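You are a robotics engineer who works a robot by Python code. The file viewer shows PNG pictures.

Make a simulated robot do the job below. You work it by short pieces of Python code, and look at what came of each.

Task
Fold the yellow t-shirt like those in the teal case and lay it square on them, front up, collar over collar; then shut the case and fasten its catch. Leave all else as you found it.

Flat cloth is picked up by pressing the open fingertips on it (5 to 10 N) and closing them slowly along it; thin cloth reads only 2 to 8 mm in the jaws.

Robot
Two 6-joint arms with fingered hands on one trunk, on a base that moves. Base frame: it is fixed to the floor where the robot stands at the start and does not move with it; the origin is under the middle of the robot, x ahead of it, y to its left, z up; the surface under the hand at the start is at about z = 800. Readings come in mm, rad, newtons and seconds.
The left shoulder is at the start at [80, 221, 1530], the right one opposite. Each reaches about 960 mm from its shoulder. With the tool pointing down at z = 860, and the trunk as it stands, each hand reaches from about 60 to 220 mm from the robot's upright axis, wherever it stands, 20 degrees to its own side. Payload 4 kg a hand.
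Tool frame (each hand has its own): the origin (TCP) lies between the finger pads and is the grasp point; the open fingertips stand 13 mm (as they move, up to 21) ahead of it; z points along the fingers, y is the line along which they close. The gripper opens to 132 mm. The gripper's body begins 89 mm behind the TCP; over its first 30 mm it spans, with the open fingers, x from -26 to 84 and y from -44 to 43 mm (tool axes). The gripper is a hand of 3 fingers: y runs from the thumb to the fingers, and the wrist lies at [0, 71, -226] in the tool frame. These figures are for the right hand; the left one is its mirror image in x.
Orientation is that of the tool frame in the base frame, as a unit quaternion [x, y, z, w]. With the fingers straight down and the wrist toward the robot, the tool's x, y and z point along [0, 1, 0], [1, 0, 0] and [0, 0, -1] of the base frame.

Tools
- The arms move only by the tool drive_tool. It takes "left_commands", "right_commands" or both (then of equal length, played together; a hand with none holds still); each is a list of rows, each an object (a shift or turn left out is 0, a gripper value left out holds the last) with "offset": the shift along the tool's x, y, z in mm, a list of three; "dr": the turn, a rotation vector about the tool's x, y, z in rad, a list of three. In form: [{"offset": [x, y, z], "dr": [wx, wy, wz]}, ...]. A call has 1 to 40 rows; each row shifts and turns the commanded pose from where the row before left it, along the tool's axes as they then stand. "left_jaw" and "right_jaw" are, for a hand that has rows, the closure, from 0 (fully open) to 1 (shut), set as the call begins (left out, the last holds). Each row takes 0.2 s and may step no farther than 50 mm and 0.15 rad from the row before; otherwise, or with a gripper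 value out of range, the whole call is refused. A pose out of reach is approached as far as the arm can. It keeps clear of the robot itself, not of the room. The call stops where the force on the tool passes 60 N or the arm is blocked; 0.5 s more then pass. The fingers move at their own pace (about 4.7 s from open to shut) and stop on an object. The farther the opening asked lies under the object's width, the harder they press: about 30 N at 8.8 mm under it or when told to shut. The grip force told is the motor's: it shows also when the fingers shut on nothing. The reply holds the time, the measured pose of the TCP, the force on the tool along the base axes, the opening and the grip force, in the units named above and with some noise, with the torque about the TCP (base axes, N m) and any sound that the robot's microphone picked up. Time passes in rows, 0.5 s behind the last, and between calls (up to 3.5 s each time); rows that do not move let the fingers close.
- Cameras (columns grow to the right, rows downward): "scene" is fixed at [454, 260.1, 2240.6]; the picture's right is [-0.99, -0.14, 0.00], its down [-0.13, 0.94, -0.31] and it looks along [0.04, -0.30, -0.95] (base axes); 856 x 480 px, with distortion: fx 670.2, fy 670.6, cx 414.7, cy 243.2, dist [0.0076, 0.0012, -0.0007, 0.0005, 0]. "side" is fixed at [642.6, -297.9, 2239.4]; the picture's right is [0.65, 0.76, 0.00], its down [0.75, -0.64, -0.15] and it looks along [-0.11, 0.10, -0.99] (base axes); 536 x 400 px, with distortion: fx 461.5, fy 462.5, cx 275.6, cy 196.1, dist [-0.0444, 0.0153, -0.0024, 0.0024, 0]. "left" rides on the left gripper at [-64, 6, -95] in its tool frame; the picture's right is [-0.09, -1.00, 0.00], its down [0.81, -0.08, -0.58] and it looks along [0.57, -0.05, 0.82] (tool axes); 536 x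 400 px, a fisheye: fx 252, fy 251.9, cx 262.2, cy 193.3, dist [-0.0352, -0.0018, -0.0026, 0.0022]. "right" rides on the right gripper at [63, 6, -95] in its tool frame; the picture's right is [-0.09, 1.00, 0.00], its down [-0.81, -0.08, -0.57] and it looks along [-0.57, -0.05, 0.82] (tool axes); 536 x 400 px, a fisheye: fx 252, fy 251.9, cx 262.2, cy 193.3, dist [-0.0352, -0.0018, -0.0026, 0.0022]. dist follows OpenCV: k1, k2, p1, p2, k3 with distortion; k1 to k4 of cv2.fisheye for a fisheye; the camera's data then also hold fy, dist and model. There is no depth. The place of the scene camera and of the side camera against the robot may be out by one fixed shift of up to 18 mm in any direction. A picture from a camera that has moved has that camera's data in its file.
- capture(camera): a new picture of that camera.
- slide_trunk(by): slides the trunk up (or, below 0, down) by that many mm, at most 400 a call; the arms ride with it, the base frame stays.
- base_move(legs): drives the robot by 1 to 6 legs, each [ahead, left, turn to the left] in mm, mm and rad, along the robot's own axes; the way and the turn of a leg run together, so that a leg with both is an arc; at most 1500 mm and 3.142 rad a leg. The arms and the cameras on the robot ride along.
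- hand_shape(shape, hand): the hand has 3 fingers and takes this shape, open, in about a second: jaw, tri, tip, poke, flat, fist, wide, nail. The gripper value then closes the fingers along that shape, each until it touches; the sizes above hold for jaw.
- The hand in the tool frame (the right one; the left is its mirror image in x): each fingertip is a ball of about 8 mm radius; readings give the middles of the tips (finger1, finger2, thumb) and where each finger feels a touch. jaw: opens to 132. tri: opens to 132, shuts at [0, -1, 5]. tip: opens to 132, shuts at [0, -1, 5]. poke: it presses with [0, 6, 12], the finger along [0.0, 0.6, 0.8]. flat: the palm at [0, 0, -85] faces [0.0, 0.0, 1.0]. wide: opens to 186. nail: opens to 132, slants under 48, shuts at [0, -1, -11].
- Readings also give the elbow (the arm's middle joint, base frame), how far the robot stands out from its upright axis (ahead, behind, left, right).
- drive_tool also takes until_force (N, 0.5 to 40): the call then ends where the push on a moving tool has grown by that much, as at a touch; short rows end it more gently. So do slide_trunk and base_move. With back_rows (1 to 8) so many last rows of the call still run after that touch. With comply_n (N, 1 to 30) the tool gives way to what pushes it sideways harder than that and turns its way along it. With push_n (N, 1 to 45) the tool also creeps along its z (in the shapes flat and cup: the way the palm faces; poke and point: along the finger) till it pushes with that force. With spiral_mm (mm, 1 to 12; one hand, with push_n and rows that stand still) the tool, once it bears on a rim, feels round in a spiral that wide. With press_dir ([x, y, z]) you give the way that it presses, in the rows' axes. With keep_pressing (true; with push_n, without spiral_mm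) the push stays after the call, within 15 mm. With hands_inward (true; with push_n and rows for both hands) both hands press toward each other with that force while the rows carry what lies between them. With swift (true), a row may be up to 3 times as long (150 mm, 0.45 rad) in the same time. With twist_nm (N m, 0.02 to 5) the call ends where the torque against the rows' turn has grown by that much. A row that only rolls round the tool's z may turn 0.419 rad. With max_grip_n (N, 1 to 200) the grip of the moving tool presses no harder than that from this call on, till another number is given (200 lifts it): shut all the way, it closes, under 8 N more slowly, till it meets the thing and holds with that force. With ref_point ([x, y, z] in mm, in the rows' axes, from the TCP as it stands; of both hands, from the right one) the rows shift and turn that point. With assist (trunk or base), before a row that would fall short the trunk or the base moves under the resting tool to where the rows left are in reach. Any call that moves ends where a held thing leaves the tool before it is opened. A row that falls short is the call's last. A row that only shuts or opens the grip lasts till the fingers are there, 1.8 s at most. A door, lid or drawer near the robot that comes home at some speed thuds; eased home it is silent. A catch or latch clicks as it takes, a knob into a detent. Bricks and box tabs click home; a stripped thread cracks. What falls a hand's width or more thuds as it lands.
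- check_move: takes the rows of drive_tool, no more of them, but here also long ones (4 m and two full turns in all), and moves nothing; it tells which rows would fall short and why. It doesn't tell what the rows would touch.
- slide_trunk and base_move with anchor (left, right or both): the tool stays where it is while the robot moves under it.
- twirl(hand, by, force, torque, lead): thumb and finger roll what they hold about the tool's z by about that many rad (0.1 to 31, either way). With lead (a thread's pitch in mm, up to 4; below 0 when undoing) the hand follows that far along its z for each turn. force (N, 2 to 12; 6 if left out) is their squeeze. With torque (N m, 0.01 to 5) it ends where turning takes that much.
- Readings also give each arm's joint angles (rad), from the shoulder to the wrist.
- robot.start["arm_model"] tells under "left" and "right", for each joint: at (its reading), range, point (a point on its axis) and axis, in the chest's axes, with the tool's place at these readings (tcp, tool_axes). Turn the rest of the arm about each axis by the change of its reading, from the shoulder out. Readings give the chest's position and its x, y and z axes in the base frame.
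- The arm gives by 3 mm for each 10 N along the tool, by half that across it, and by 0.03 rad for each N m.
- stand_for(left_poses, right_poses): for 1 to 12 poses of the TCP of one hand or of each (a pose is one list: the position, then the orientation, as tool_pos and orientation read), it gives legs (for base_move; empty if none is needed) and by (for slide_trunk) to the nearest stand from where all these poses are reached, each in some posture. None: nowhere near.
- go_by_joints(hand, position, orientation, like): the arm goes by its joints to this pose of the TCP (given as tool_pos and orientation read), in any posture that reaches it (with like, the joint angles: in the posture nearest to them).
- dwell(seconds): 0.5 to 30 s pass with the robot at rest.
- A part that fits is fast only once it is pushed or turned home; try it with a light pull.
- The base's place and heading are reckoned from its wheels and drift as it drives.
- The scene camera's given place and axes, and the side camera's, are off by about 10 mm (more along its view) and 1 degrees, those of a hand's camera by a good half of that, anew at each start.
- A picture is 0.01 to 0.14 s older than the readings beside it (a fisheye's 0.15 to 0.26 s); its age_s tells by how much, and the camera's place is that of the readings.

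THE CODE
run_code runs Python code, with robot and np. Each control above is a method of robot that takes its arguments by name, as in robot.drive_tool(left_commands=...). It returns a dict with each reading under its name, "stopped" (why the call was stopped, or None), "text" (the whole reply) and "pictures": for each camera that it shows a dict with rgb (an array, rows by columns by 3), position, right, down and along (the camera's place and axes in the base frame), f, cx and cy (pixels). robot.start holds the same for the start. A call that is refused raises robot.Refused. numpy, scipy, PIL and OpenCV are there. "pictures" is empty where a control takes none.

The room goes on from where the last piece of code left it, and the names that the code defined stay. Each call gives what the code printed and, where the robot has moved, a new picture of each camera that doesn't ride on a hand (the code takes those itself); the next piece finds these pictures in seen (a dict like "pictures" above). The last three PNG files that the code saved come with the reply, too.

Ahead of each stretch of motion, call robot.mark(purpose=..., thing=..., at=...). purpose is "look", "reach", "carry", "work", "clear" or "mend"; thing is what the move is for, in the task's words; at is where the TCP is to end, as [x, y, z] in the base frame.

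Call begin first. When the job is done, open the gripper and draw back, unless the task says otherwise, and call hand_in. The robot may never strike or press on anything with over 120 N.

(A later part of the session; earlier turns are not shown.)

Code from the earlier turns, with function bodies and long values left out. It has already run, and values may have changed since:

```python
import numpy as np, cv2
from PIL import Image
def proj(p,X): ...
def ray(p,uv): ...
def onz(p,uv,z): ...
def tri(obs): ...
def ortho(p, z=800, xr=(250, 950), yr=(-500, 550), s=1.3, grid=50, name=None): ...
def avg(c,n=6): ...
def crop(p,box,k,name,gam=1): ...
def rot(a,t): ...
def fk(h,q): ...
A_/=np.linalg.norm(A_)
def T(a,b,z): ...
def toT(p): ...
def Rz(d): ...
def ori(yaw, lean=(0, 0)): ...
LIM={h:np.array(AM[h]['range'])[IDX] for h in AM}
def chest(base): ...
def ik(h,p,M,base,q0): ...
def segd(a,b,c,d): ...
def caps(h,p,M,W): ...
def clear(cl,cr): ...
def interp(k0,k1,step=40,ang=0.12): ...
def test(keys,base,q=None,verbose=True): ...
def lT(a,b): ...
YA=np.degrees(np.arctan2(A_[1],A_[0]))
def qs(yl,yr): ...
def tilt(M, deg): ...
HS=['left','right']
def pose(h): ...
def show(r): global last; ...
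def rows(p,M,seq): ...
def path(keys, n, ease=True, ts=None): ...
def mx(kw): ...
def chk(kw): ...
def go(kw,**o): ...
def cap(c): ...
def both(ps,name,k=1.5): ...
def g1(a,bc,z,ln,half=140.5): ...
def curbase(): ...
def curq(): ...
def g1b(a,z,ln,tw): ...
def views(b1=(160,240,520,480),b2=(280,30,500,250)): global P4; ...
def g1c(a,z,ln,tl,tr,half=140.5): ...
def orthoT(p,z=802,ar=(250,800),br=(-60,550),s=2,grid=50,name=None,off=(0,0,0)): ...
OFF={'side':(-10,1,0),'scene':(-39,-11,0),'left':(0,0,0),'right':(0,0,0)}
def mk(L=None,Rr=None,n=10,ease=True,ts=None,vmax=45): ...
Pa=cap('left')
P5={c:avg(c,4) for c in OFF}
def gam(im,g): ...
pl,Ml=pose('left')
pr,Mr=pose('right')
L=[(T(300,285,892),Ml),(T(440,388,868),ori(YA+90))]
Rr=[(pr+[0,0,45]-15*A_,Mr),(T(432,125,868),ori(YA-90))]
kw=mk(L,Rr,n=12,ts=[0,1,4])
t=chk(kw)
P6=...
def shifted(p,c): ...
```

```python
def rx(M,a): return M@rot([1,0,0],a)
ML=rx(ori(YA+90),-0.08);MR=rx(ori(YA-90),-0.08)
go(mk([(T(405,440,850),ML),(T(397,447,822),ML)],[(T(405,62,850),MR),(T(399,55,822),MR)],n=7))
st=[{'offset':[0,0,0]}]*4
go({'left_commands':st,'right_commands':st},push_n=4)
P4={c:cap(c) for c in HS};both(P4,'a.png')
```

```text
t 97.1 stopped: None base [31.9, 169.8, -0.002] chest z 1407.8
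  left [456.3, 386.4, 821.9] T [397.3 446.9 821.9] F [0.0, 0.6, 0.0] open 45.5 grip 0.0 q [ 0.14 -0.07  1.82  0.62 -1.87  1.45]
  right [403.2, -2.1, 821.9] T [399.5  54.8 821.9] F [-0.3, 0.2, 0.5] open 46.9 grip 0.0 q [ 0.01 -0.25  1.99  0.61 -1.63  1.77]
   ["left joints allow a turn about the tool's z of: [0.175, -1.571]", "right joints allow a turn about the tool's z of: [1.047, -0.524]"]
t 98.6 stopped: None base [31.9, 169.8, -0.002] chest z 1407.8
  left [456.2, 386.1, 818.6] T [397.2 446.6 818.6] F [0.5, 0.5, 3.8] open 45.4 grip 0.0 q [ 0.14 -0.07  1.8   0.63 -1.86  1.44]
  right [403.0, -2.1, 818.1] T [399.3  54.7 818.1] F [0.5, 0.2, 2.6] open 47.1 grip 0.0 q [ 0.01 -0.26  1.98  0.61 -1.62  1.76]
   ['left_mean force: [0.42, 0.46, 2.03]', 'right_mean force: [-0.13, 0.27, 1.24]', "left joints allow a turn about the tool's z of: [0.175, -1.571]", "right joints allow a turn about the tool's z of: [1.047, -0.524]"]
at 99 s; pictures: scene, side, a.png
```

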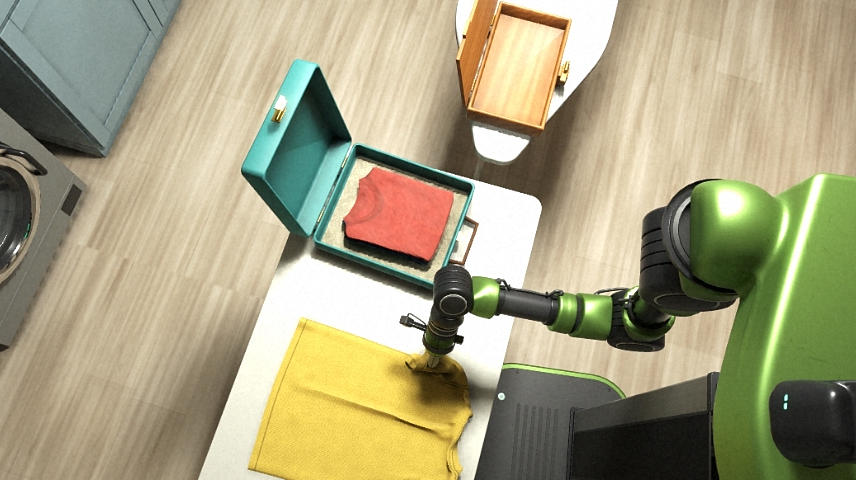

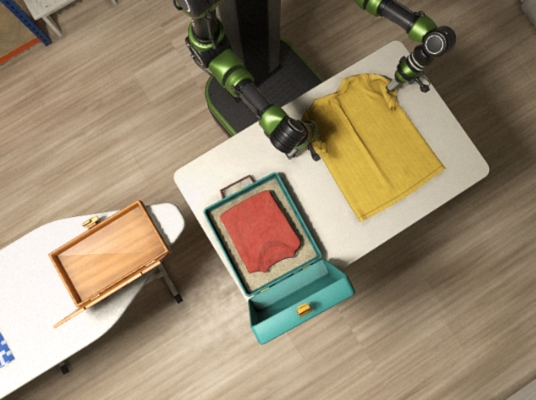

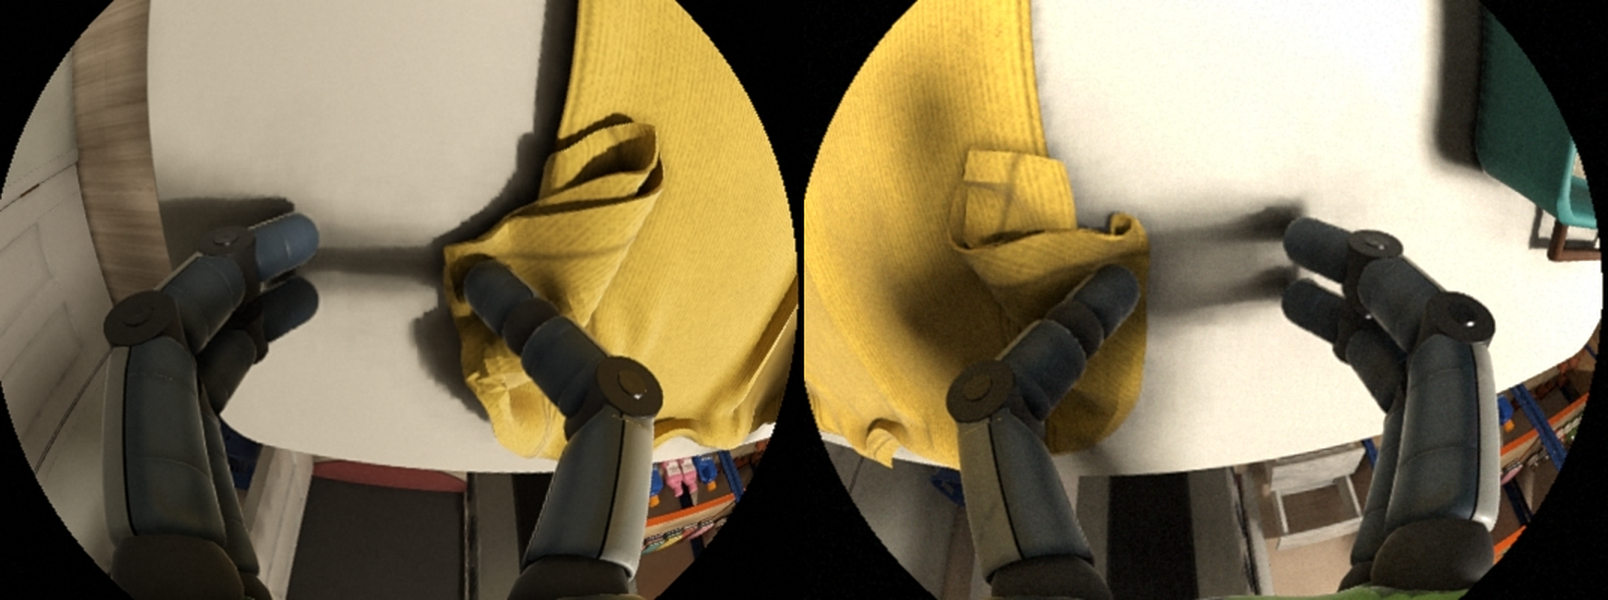

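```python
pl,Ml=pose('left');pr,Mr=pose('right')
go(mk([(pl+T(-30,72,0),Ml)],[(pr+T(-30,-72,0),Mr)],n=10,ease=False),push_n=3.5)
views((200,240,560,480),(260,20,480,240))
```

```text
t 101.2 stopped: None base [31.9, 169.8, -0.002] chest z 1407.9
  left [436.7, 462.6, 819.2] T [367.1 519.6 819.2] F [0.3, 0.3, 2.6] open 45.8 grip 0.0 q [ 0.36 -0.07  1.81  0.59 -1.99  1.25]
  right [363.4, -69.6, 818.4] T [369.6 -17.7 818.4] F [0.2, 1.6, 4.6] open 46.3 grip 0.1 q [ 0.28 -0.34  2.04  0.63 -1.77  1.53]
   ["left joints allow a turn about the tool's z of: [0.0, -1.745]", "right joints allow a turn about the tool's z of: [1.222, -0.349]"]
at 101 s; pictures: scene, side, a.png, b.png, c.png
```

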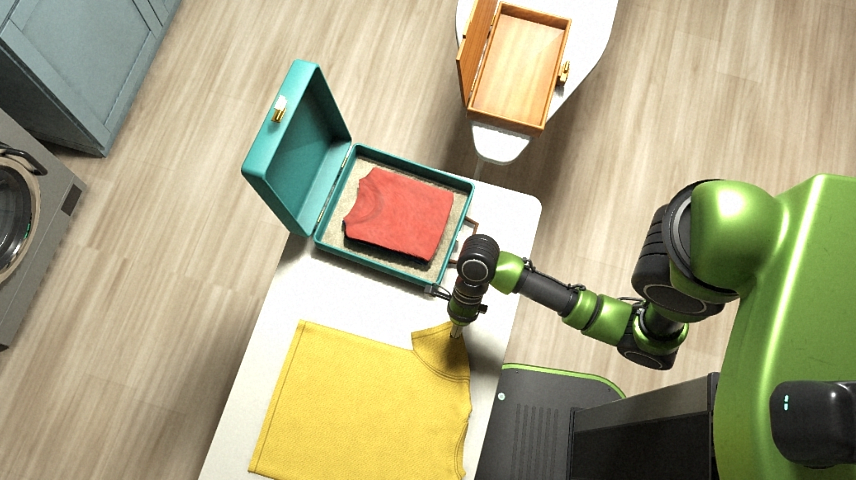

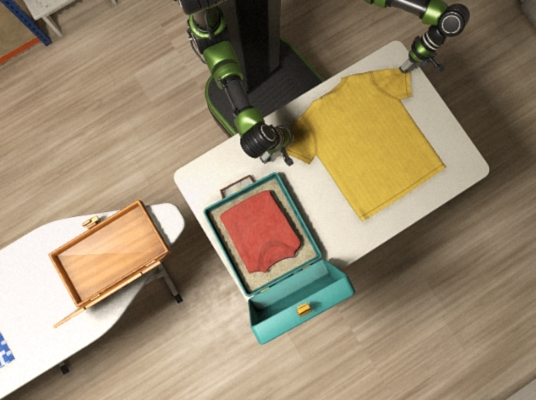

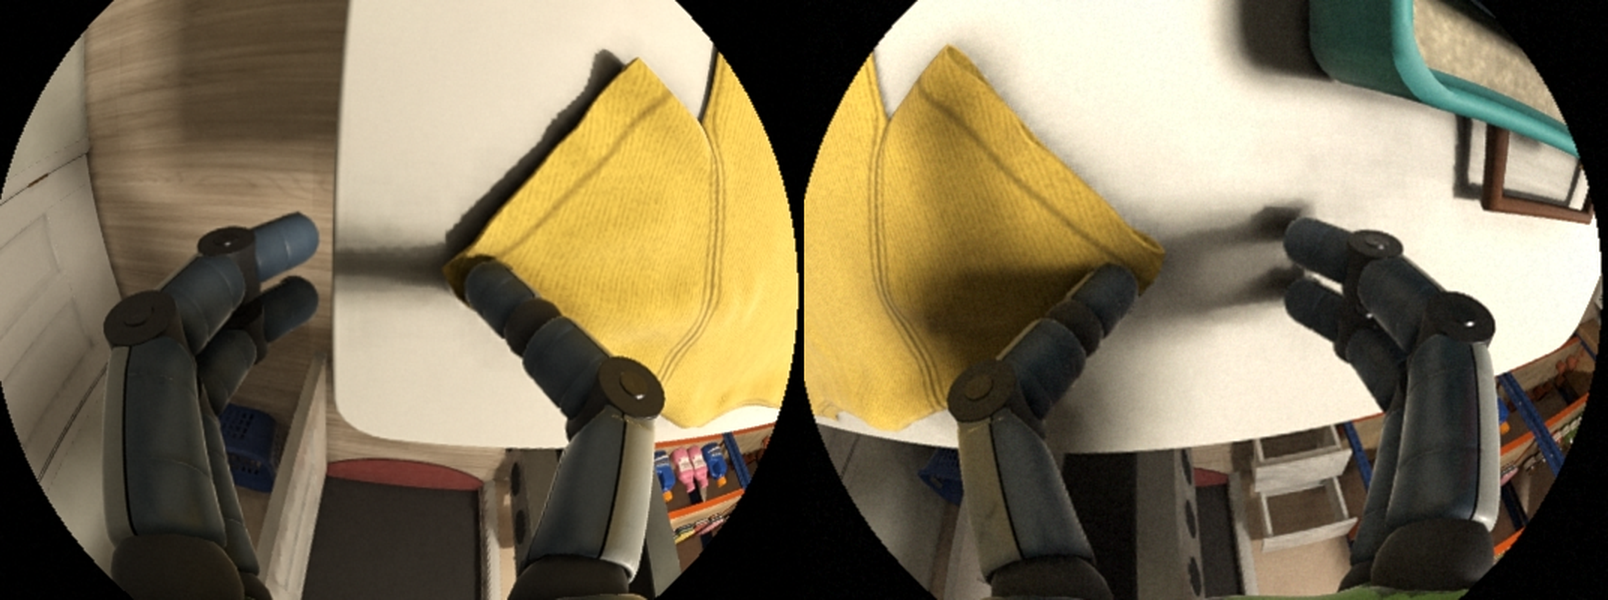

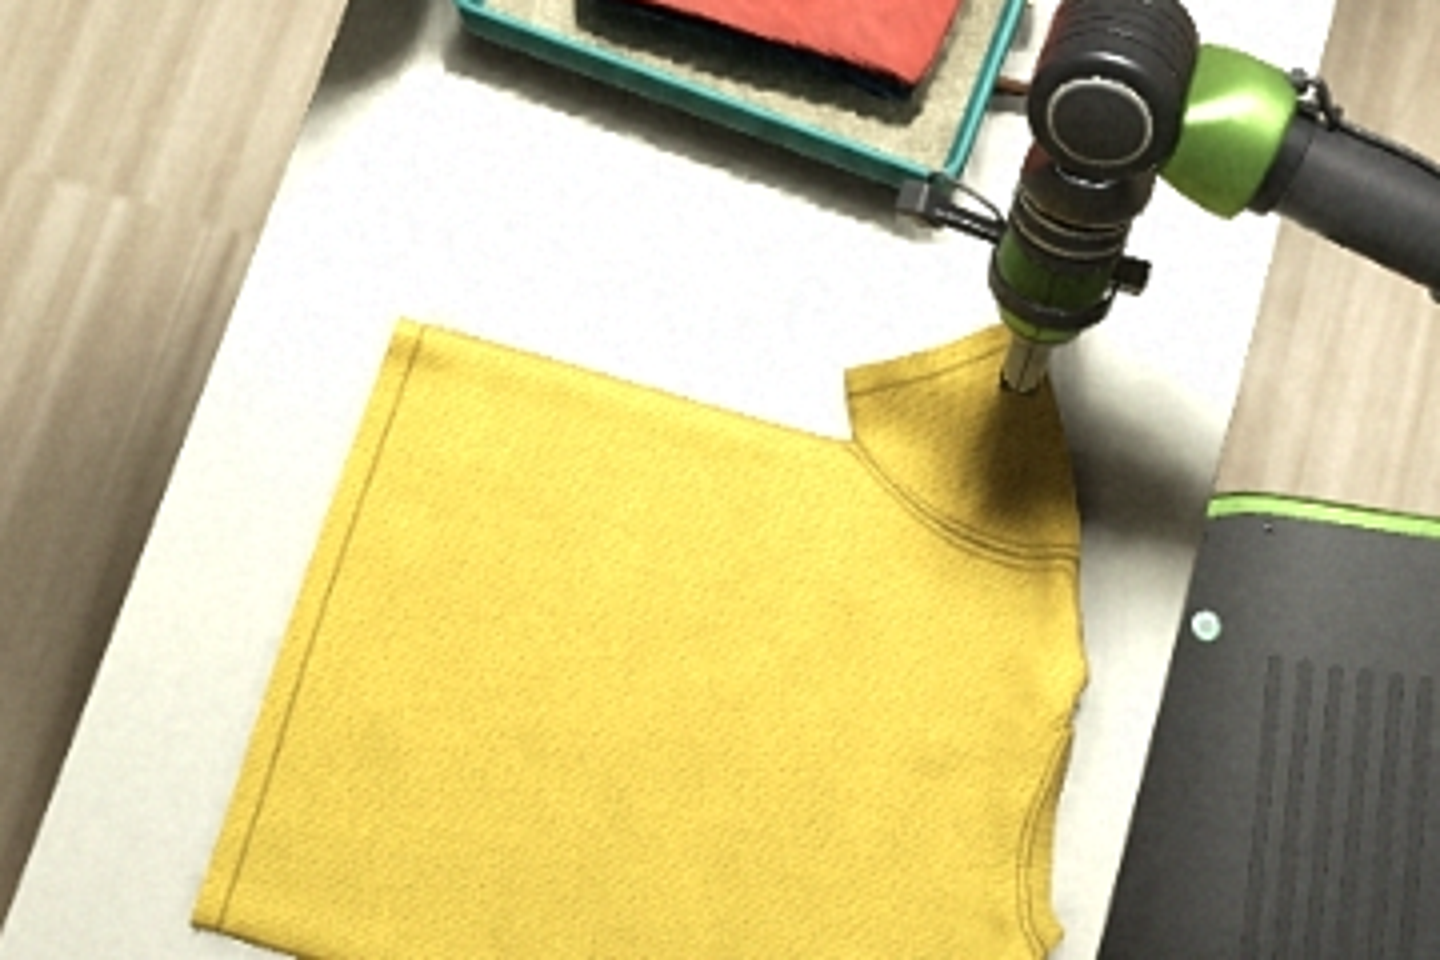

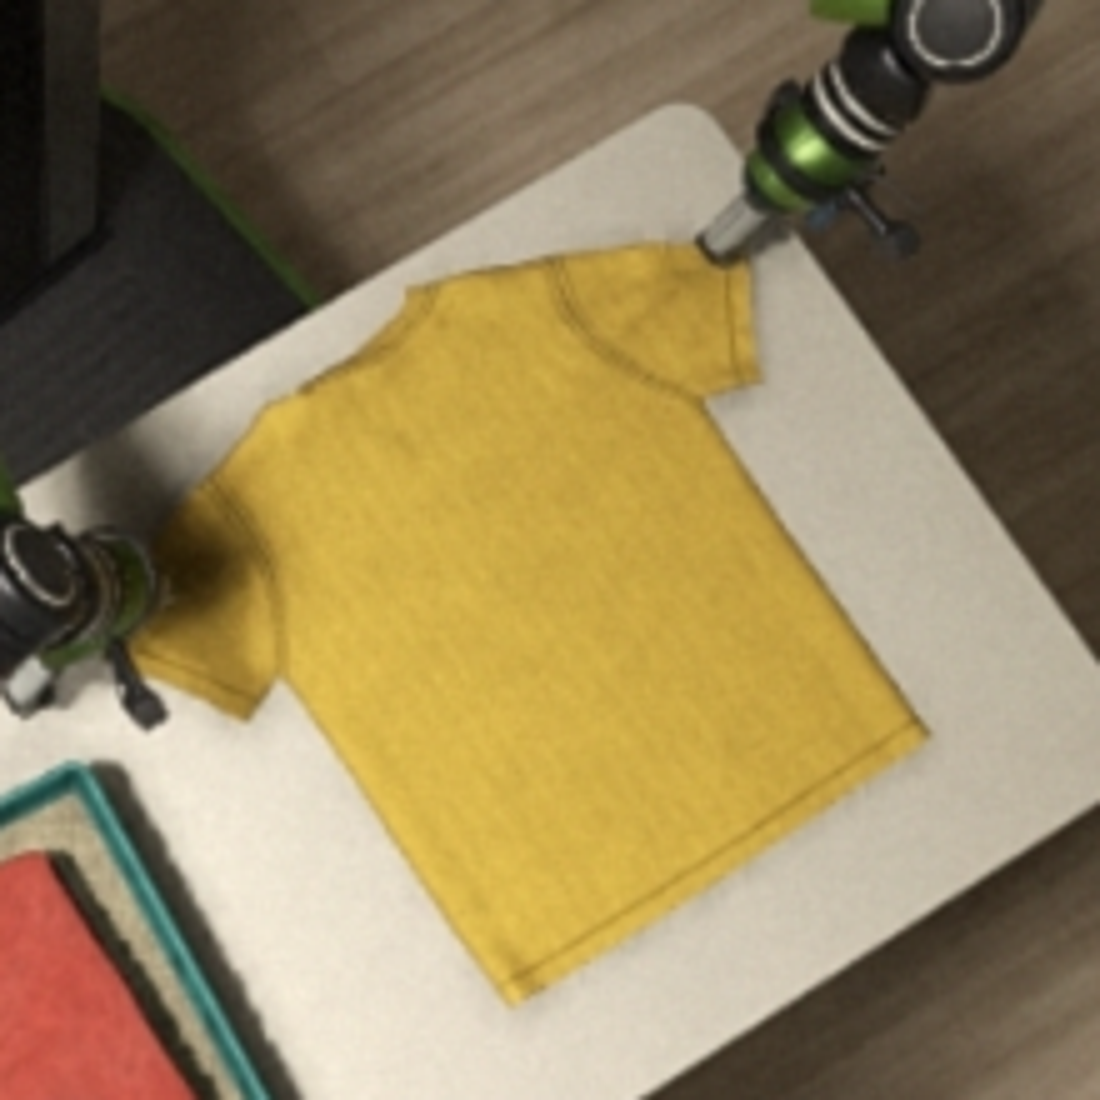

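```python
P7={c:avg(c,4) for c in OFF}
orthoT(P7['side'],802,(240,760),(-60,550),2.4,off=OFF['side'],name='a.png')
Image.fromarray(np.hstack([orthoT(P7['side'],838,(400,760),(-330,-40),2.7,off=OFF['side']),orthoT(P7['scene'],838,(400,760),(-330,-40),2.7,off=OFF['scene'])])).save('b.png')
Image.fromarray(np.hstack([orthoT(P7['left'],802,(270,490),(370,550),4),orthoT(P7['right'],802,(270,490),(-60,120),4)])).save('c.png')
```

```text
at 101 s; pictures: a.png, b.png, c.png
```

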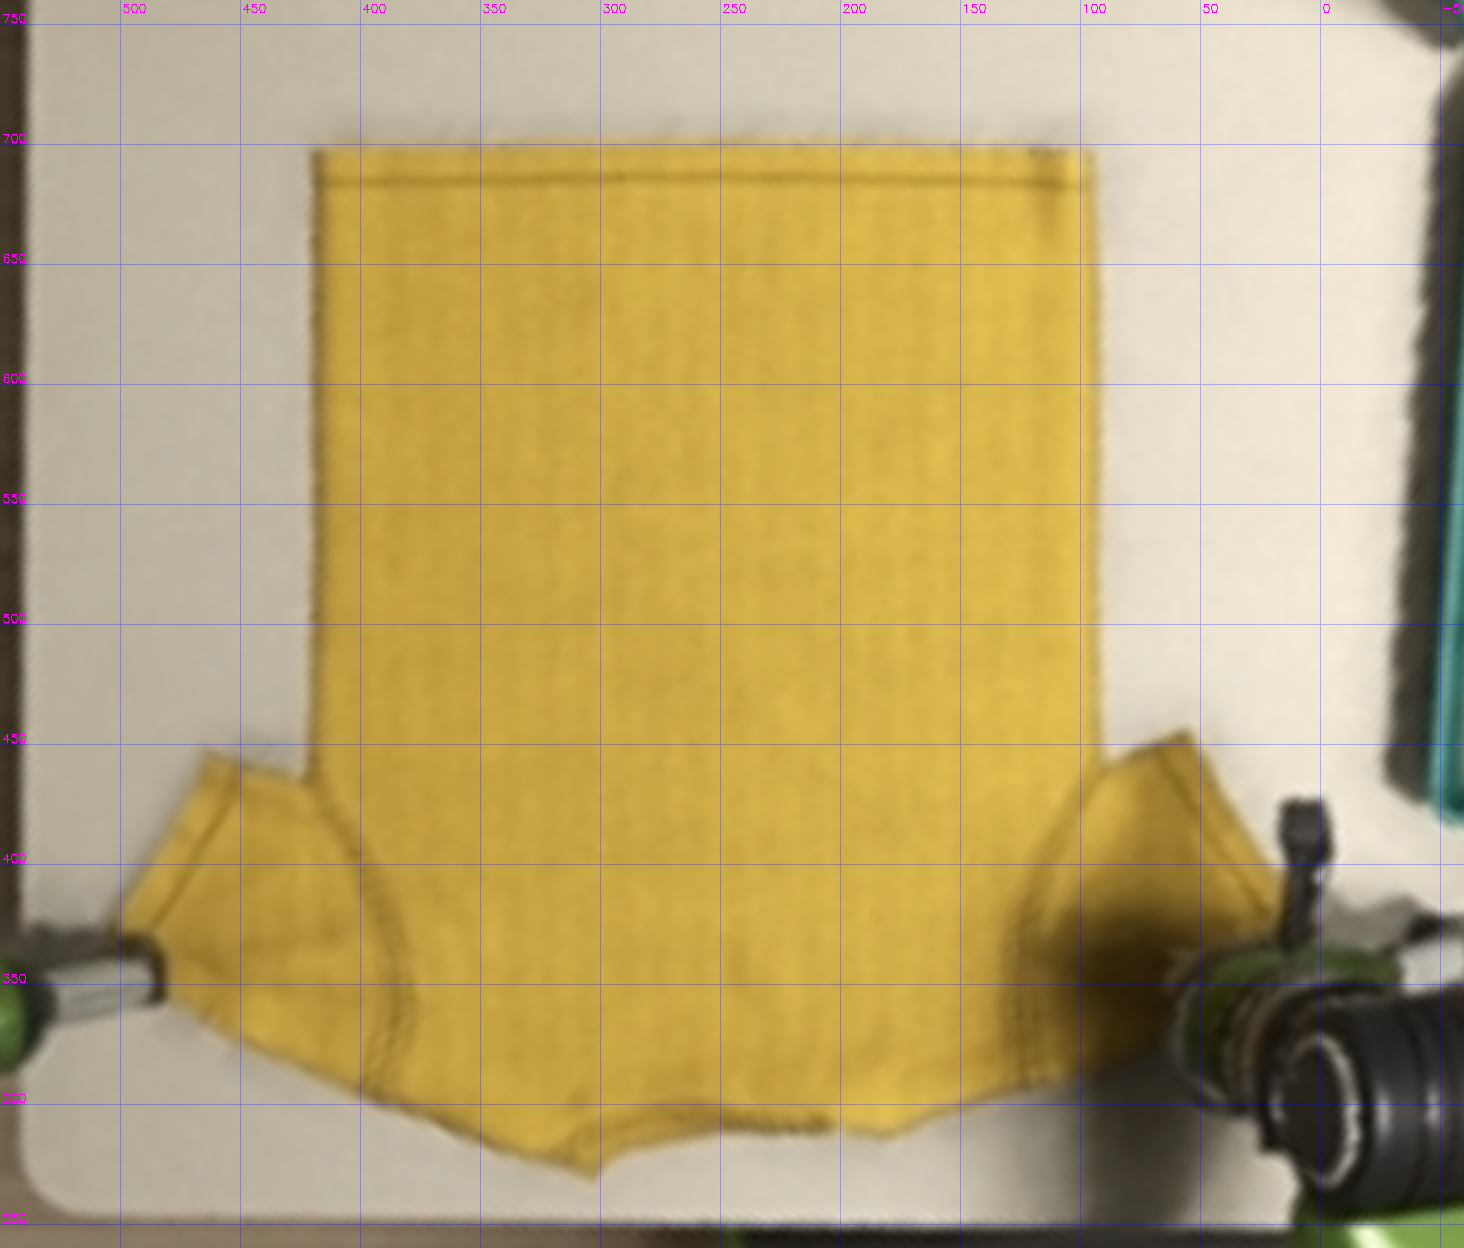

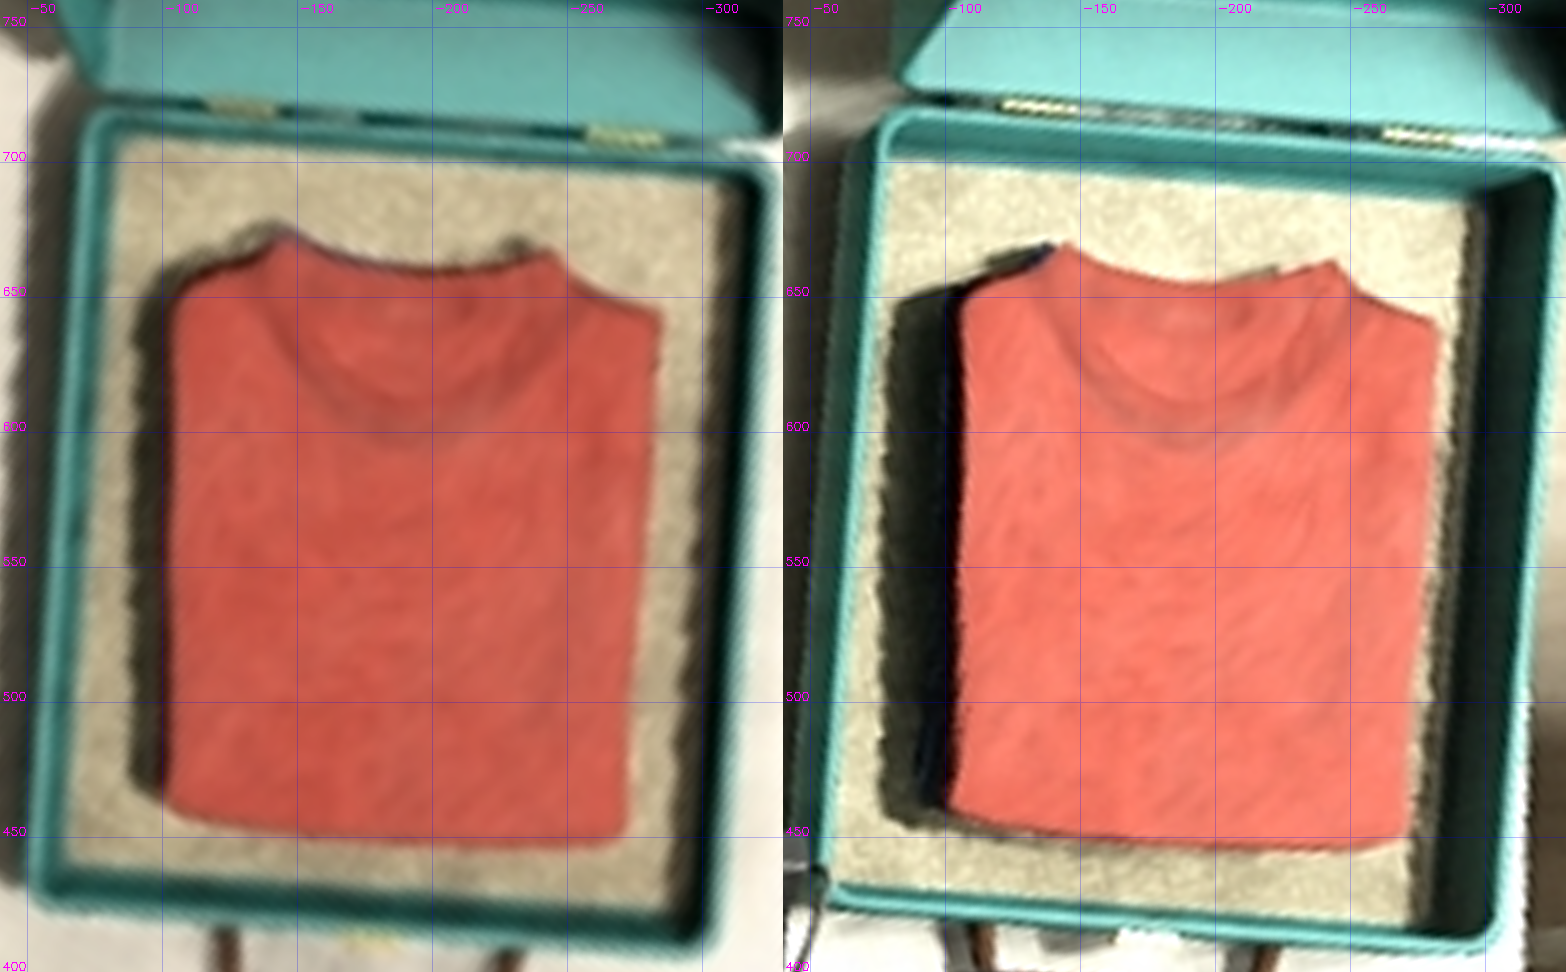

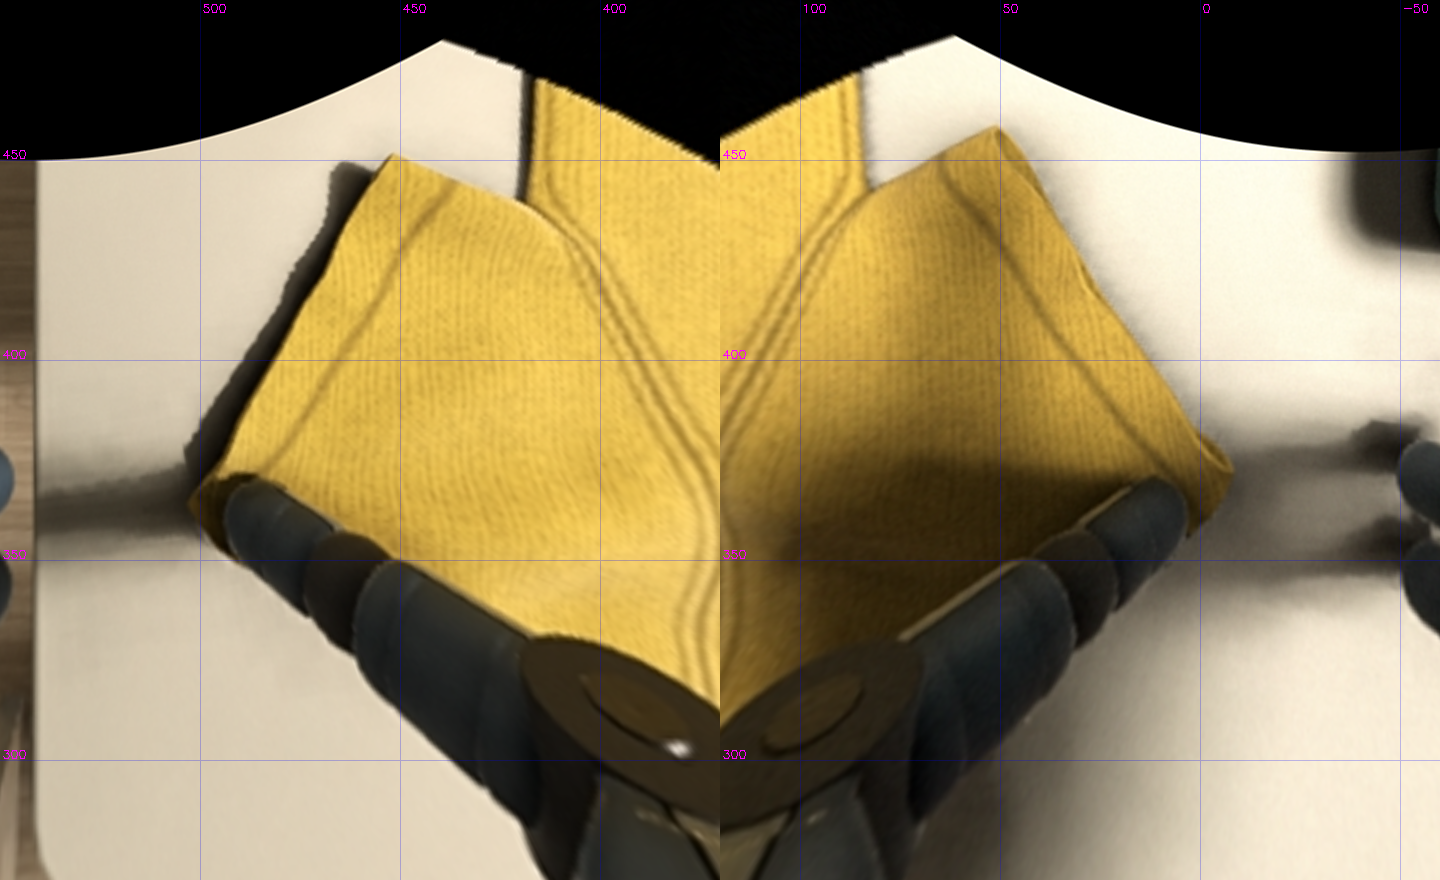

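```python
BC=251
def sidekeys(sg,far,yl=90,yr=-90):
    keys=[]
    for vs,vh,zs,zh in [(250,165,816,816),(90,90,915,865),(-45,45,830,828)]:
        pn=T(372,BC+sg*vs,zs);pf=T(676,BC+sg*vh,zh)
        keys.append([(pf,ori(YA+yl)),(pn,ori(YA+yr))] if far=='L' else [(pn,ori(YA+yl)),(pf,ori(YA+yr))])
    return keys
def test2(keys,base,q):
    q=dict(q);prev=None;w=[0,9,999,9]
    for k in keys:
        for s in ([k] if prev is None else interp(prev,k,60,0.25)):
            cs=[]
            for h,(p,M) in zip(HS,s):
                q[h],e,W=ik(h,p,M,base,q[h]);cs.append(caps(h,p,M,W))
                w[0]=max(w[0],e);w[1]=min(w[1],np.minimum(q[h]-LIM[h][:,0],LIM[h][:,1]-q[h]).min());w[3]=min(w[3],q[h][2])
            w[2]=min(w[2],clear(*cs))
        prev=k
    return [round(float(x),2) for x in w]
for base in [(32,170,20,-122),(50,170,20,-122),(60,170,15,-122),(60,170,25,-122),(80,160,20,-122)]:
    for yl in (90,110): print('left side',base,yl,test2(sidekeys(1,'R',yl),base,qs(90,-90)))
for base in [(32,170,0,-122),(50,100,0,-122),(30,60,5,-122),(30,20,10,-122)]:
    print('right side R far',base,test2(sidekeys(-1,'R'),base,qs(90,-90)))
for base in [(50,170,-25,-122),(50,200,-30,-122)]:
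    print('right side L far',base,test2(sidekeys(-1,'L'),base,qs(90,-90)))
```

```text
left side (32, 170, 20, -122) 90 [0.03, 0.09, 57.33, 0.76]
left side (32, 170, 20, -122) 110 [0.03, 0.3, 56.3, 0.76]
left side (50, 170, 20, -122) 90 [0.02, 0.08, 58.91, 0.88]
left side (50, 170, 20, -122) 110 [0.02, 0.28, 57.57, 0.88]
left side (60, 170, 15, -122) 90 [0.03, 0.05, 64.2, 0.8]
left side (60, 170, 15, -122) 110 [0.03, 0.26, 65.15, 0.8]
left side (60, 170, 25, -122) 90 [0.02, 0.08, 49.07, 1.06]
left side (60, 170, 25, -122) 110 [0.02, 0.29, 47.32, 1.06]
left side (80, 160, 20, -122) 90 [0.03, 0.04, 62.36, 1.02]
left side (80, 160, 20, -122) 110 [0.03, 0.25, 61.24, 1.02]
right side R far (32, 170, 0, -122) [0.04, 0.37, -17.73, 0.89]
right side R far (50, 100, 0, -122) [0.05, 0.23, 13.37, 0.91]
right side R far (30, 60, 5, -122) [0.03, 0.16, 31.3, 0.83]
right side R far (30, 20, 10, -122) [0.03, 0.1, 47.3, 0.88]
right side L far (50, 170, -25, -122) [0.04, 0.31, -11.82, 1.06]
right side L far (50, 200, -30, -122) [0.03, 0.26, -1.22, 1.08]
at 101 s; pictures: none, as the robot has not moved
```

```python
robot.mark(purpose='reach',thing='yellow t-shirt',at=list(T(371,499,816)))
pl,Ml=pose('left');pr,Mr=pose('right')
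ML=rx(ori(YA+98),-0.02);MR=rx(ori(YA-90),-0.015)
kw=mk([(pl+[0,0,10],ori(YA+96)),(T(368,499,832),ML)],[(pr+[0,0,25],Mr),(T(420,20,875),MR)],n=6,ts=[0,1,3]);t=chk(kw)
assert 'every row' in t
go(kw,left_jaw=0.67,right_jaw=0.67)
show(robot.base_move(legs=[[10,0,np.radians(18)]],anchor='left'))
kw=mk(None,[(T(600,300,875),MR),(T(678,405,850),MR)],n=10);t=chk(kw)
assert 'every row' in t
go(kw)
P4={c:cap(c) for c in HS};both(P4,'a.png')
Image.fromarray(np.hstack([orthoT(P4['left'],802,(300,480),(400,560),4,25),orthoT(P4['right'],802,(580,760),(320,480),4,25)])).save('b.png')
```

```text
[(np.float64(7.2), np.float64(0.065)), (np.float64(24.2), np.float64(0.021))] every row is in reach
left fingertips at the last pose, as now bent (base frame): [[446.0, 473.0, 827.0], [422.0, 473.0, 827.0], [434.0, 409.0, 827.0]]
right fingertips at the last pose, as now bent (base frame): [[426.0, -71.0, 868.0], [402.0, -69.0, 867.0], [423.0, -7.0, 868.0]]
t 102.9 stopped: None base [31.9, 169.8, -0.002] chest z 1407.8
  left [434.0, 441.4, 830.7] T [367.4 498.2 830.7] F [0.4, 0.9, -0.1] open 43.6 grip 0.0 q [ 0.35 -0.1   1.86  0.68 -1.94  1.42]
  right [418.4, -39.2, 873.2] T [419.7  20.2 873.2] F [-0.7, 0.3, 0.4] open 42.9 grip 0.0 q [ 0.18 -0.19  2.07  0.7  -1.83  1.74]
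   ["left joints allow a turn about the tool's z of: [0.0, -1.571]", "right joints allow a turn about the tool's z of: [1.222, -0.175]"]
t 106.2 stopped: None base [38.0, 172.6, 0.321] chest z 1407.8
  left [432.1, 444.3, 830.7] T [365.1 500.8 830.7] F [-0.4, 0.9, -0.2] open 43.6 grip 0.1 q [-0.06  0.04  1.71  0.68 -1.87  1.49]
  right [474.5, 95.4, 873.1] T [456.3 161.4 873.1] F [0.0, 0.3, -0.1] open 42.9 grip 0.1 q [ 0.18 -0.19  2.07  0.7  -1.83  1.74]
[(np.float64(44.2), np.float64(0.063))] every row is in reach
right fingertips at the last pose, as now bent (base frame): [[736.0, 275.0, 844.0], [712.0, 278.0, 845.0], [733.0, 337.0, 845.0]]
t 108.9 stopped: None base [37.9, 172.6, 0.32] chest z 1407.8
  left [432.5, 444.6, 830.6] T [365.5 501.1 830.6] F [-0.3, 0.6, -0.1] open 43.6 grip 0.0 q [-0.06  0.04  1.71  0.68 -1.87  1.49]
  right [728.7, 305.9, 849.6] T [678.3 405.6 849.6] F [-0.4, 0.0, 0.8] open 42.9 grip 0.1 q [-0.12  0.62  0.94  0.6  -1.2   2.03]
   ["right joints allow a turn about the tool's z of: [0.698, -0.698]"]
at 109 s; pictures: scene, side, a.png, b.png
```

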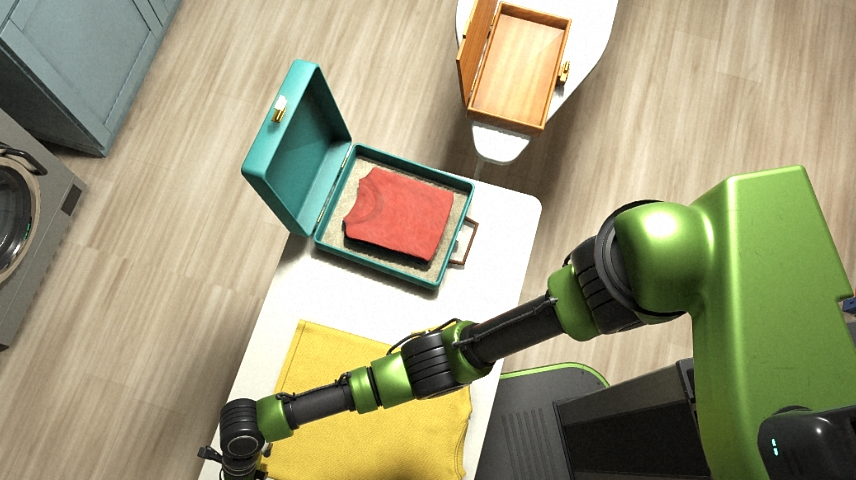

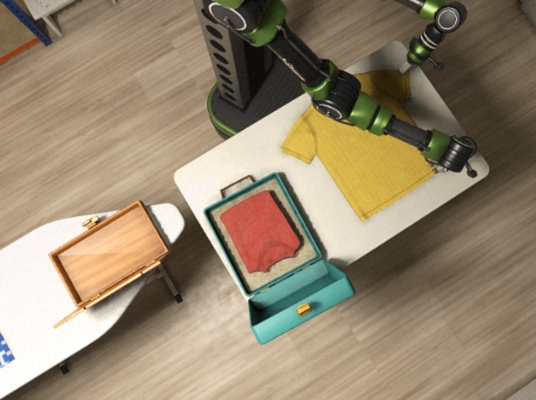

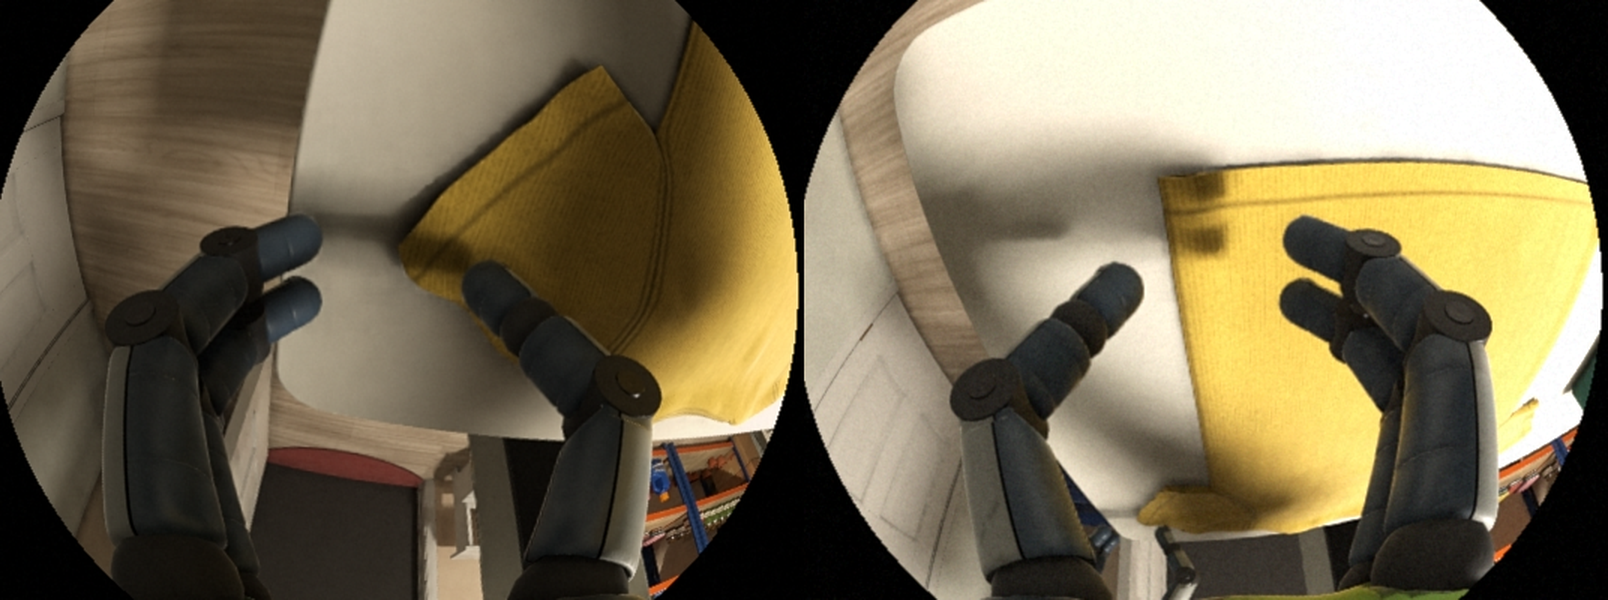

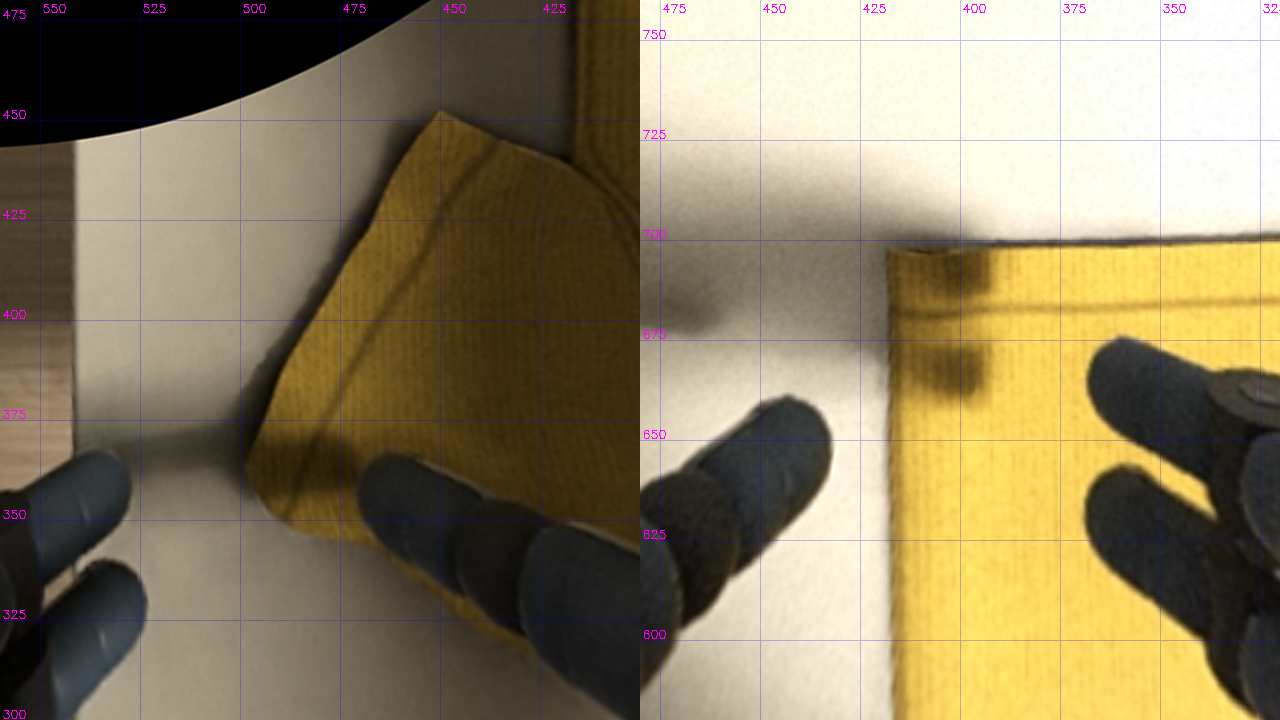

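```python
st=lambda n:[{'offset':[0,0,0]}]*n
go(mk([(T(367,492.5,818),ML)],[(T(677,414,818),MR)],n=4))
r=go({'left_commands':st(4),'right_commands':st(4)},push_n=7)
print(r['left_torque'],r['right_torque'])
robot.mark(purpose='work',thing='yellow t-shirt',at=list(T(370,470,816)))
go({'left_commands':[{'offset':[0,-2.7,0]}]*8+st(3),'right_commands':[{'offset':[0,2.7,0]}]*8+st(3)},left_jaw=1,right_jaw=1,push_n=7)
P4={c:cap(c) for c in HS};both(P4,'a.png')
Image.fromarray(np.hstack([P4['left']['rgb'][110:260,170:370],P4['right']['rgb'][110:260,170:370]])).resize((1600,600),Image.BICUBIC).save('b.png')
```

```text
t 110.2 stopped: None base [38.0, 172.6, 0.32] chest z 1407.8
  left [431.9, 435.8, 817.9] T [366.1 492.3 817.9] F [0.0, 0.7, 0.3] open 43.6 grip 0.0 q [-0.08  0.04  1.68  0.68 -1.83  1.48]
  right [728.9, 314.8, 817.9] T [677.2 414.4 817.9] F [-0.3, 0.1, 0.2] open 42.9 grip 0.0 q [-0.14  0.65  0.77  0.63 -1.08  1.96]
   ["left joints allow a turn about the tool's z of: [0.175, -1.396]", "right joints allow a turn about the tool's z of: [0.698, -0.349]"]
t 111.5 stopped: None base [37.9, 172.6, 0.32] chest z 1407.9
  left [432.3, 435.2, 816.2] T [366.6 491.8 816.2] F [0.1, 0.5, 7.2] open 42.9 grip 0.0 q [-0.08  0.04  1.67  0.69 -1.83  1.46]
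  right [728.8, 314.6, 815.1] T [677.2 414.2 815.1] F [-1.7, -1.1, 8.3] open 43.6 grip 0.0 q [-0.14  0.67  0.74  0.63 -1.07  1.96]
   ['left_mean force: [0.04, 0.01, 4.84]', 'right_mean force: [-0.97, -0.45, 5.16]', "left joints allow a turn about the tool's z of: [0.349, -1.396]", "right joints allow a turn about the tool's z of: [0.698, -0.349]"]
[-0.23, -0.03, 0.01] [-0.25, -0.02, -0.06]
t 114.3 stopped: None base [37.9, 172.6, 0.32] chest z 1407.8
  left [432.9, 413.7, 815.4] T [370.2 470.6 815.4] F [0.6, -0.9, 4.6] open 0.0 grip 29.9 q [-0.13  0.03  1.68  0.68 -1.79  1.51]
  right [725.9, 293.2, 815.4] T [677.3 392.6 815.4] F [-0.1, -0.3, 6.8] open 0.0 grip 30.0 q [-0.1   0.61  0.84  0.63 -1.12  1.95]
   ['left_mean force: [0.34, -0.79, 6.77]', 'right_mean force: [-0.51, -0.57, 8.14]', "left joints allow a turn about the tool's z of: [0.349, -1.396]", "right joints allow a turn about the tool's z of: [0.698, -0.524]"]
at 115 s; pictures: scene, side, a.png, b.png
```

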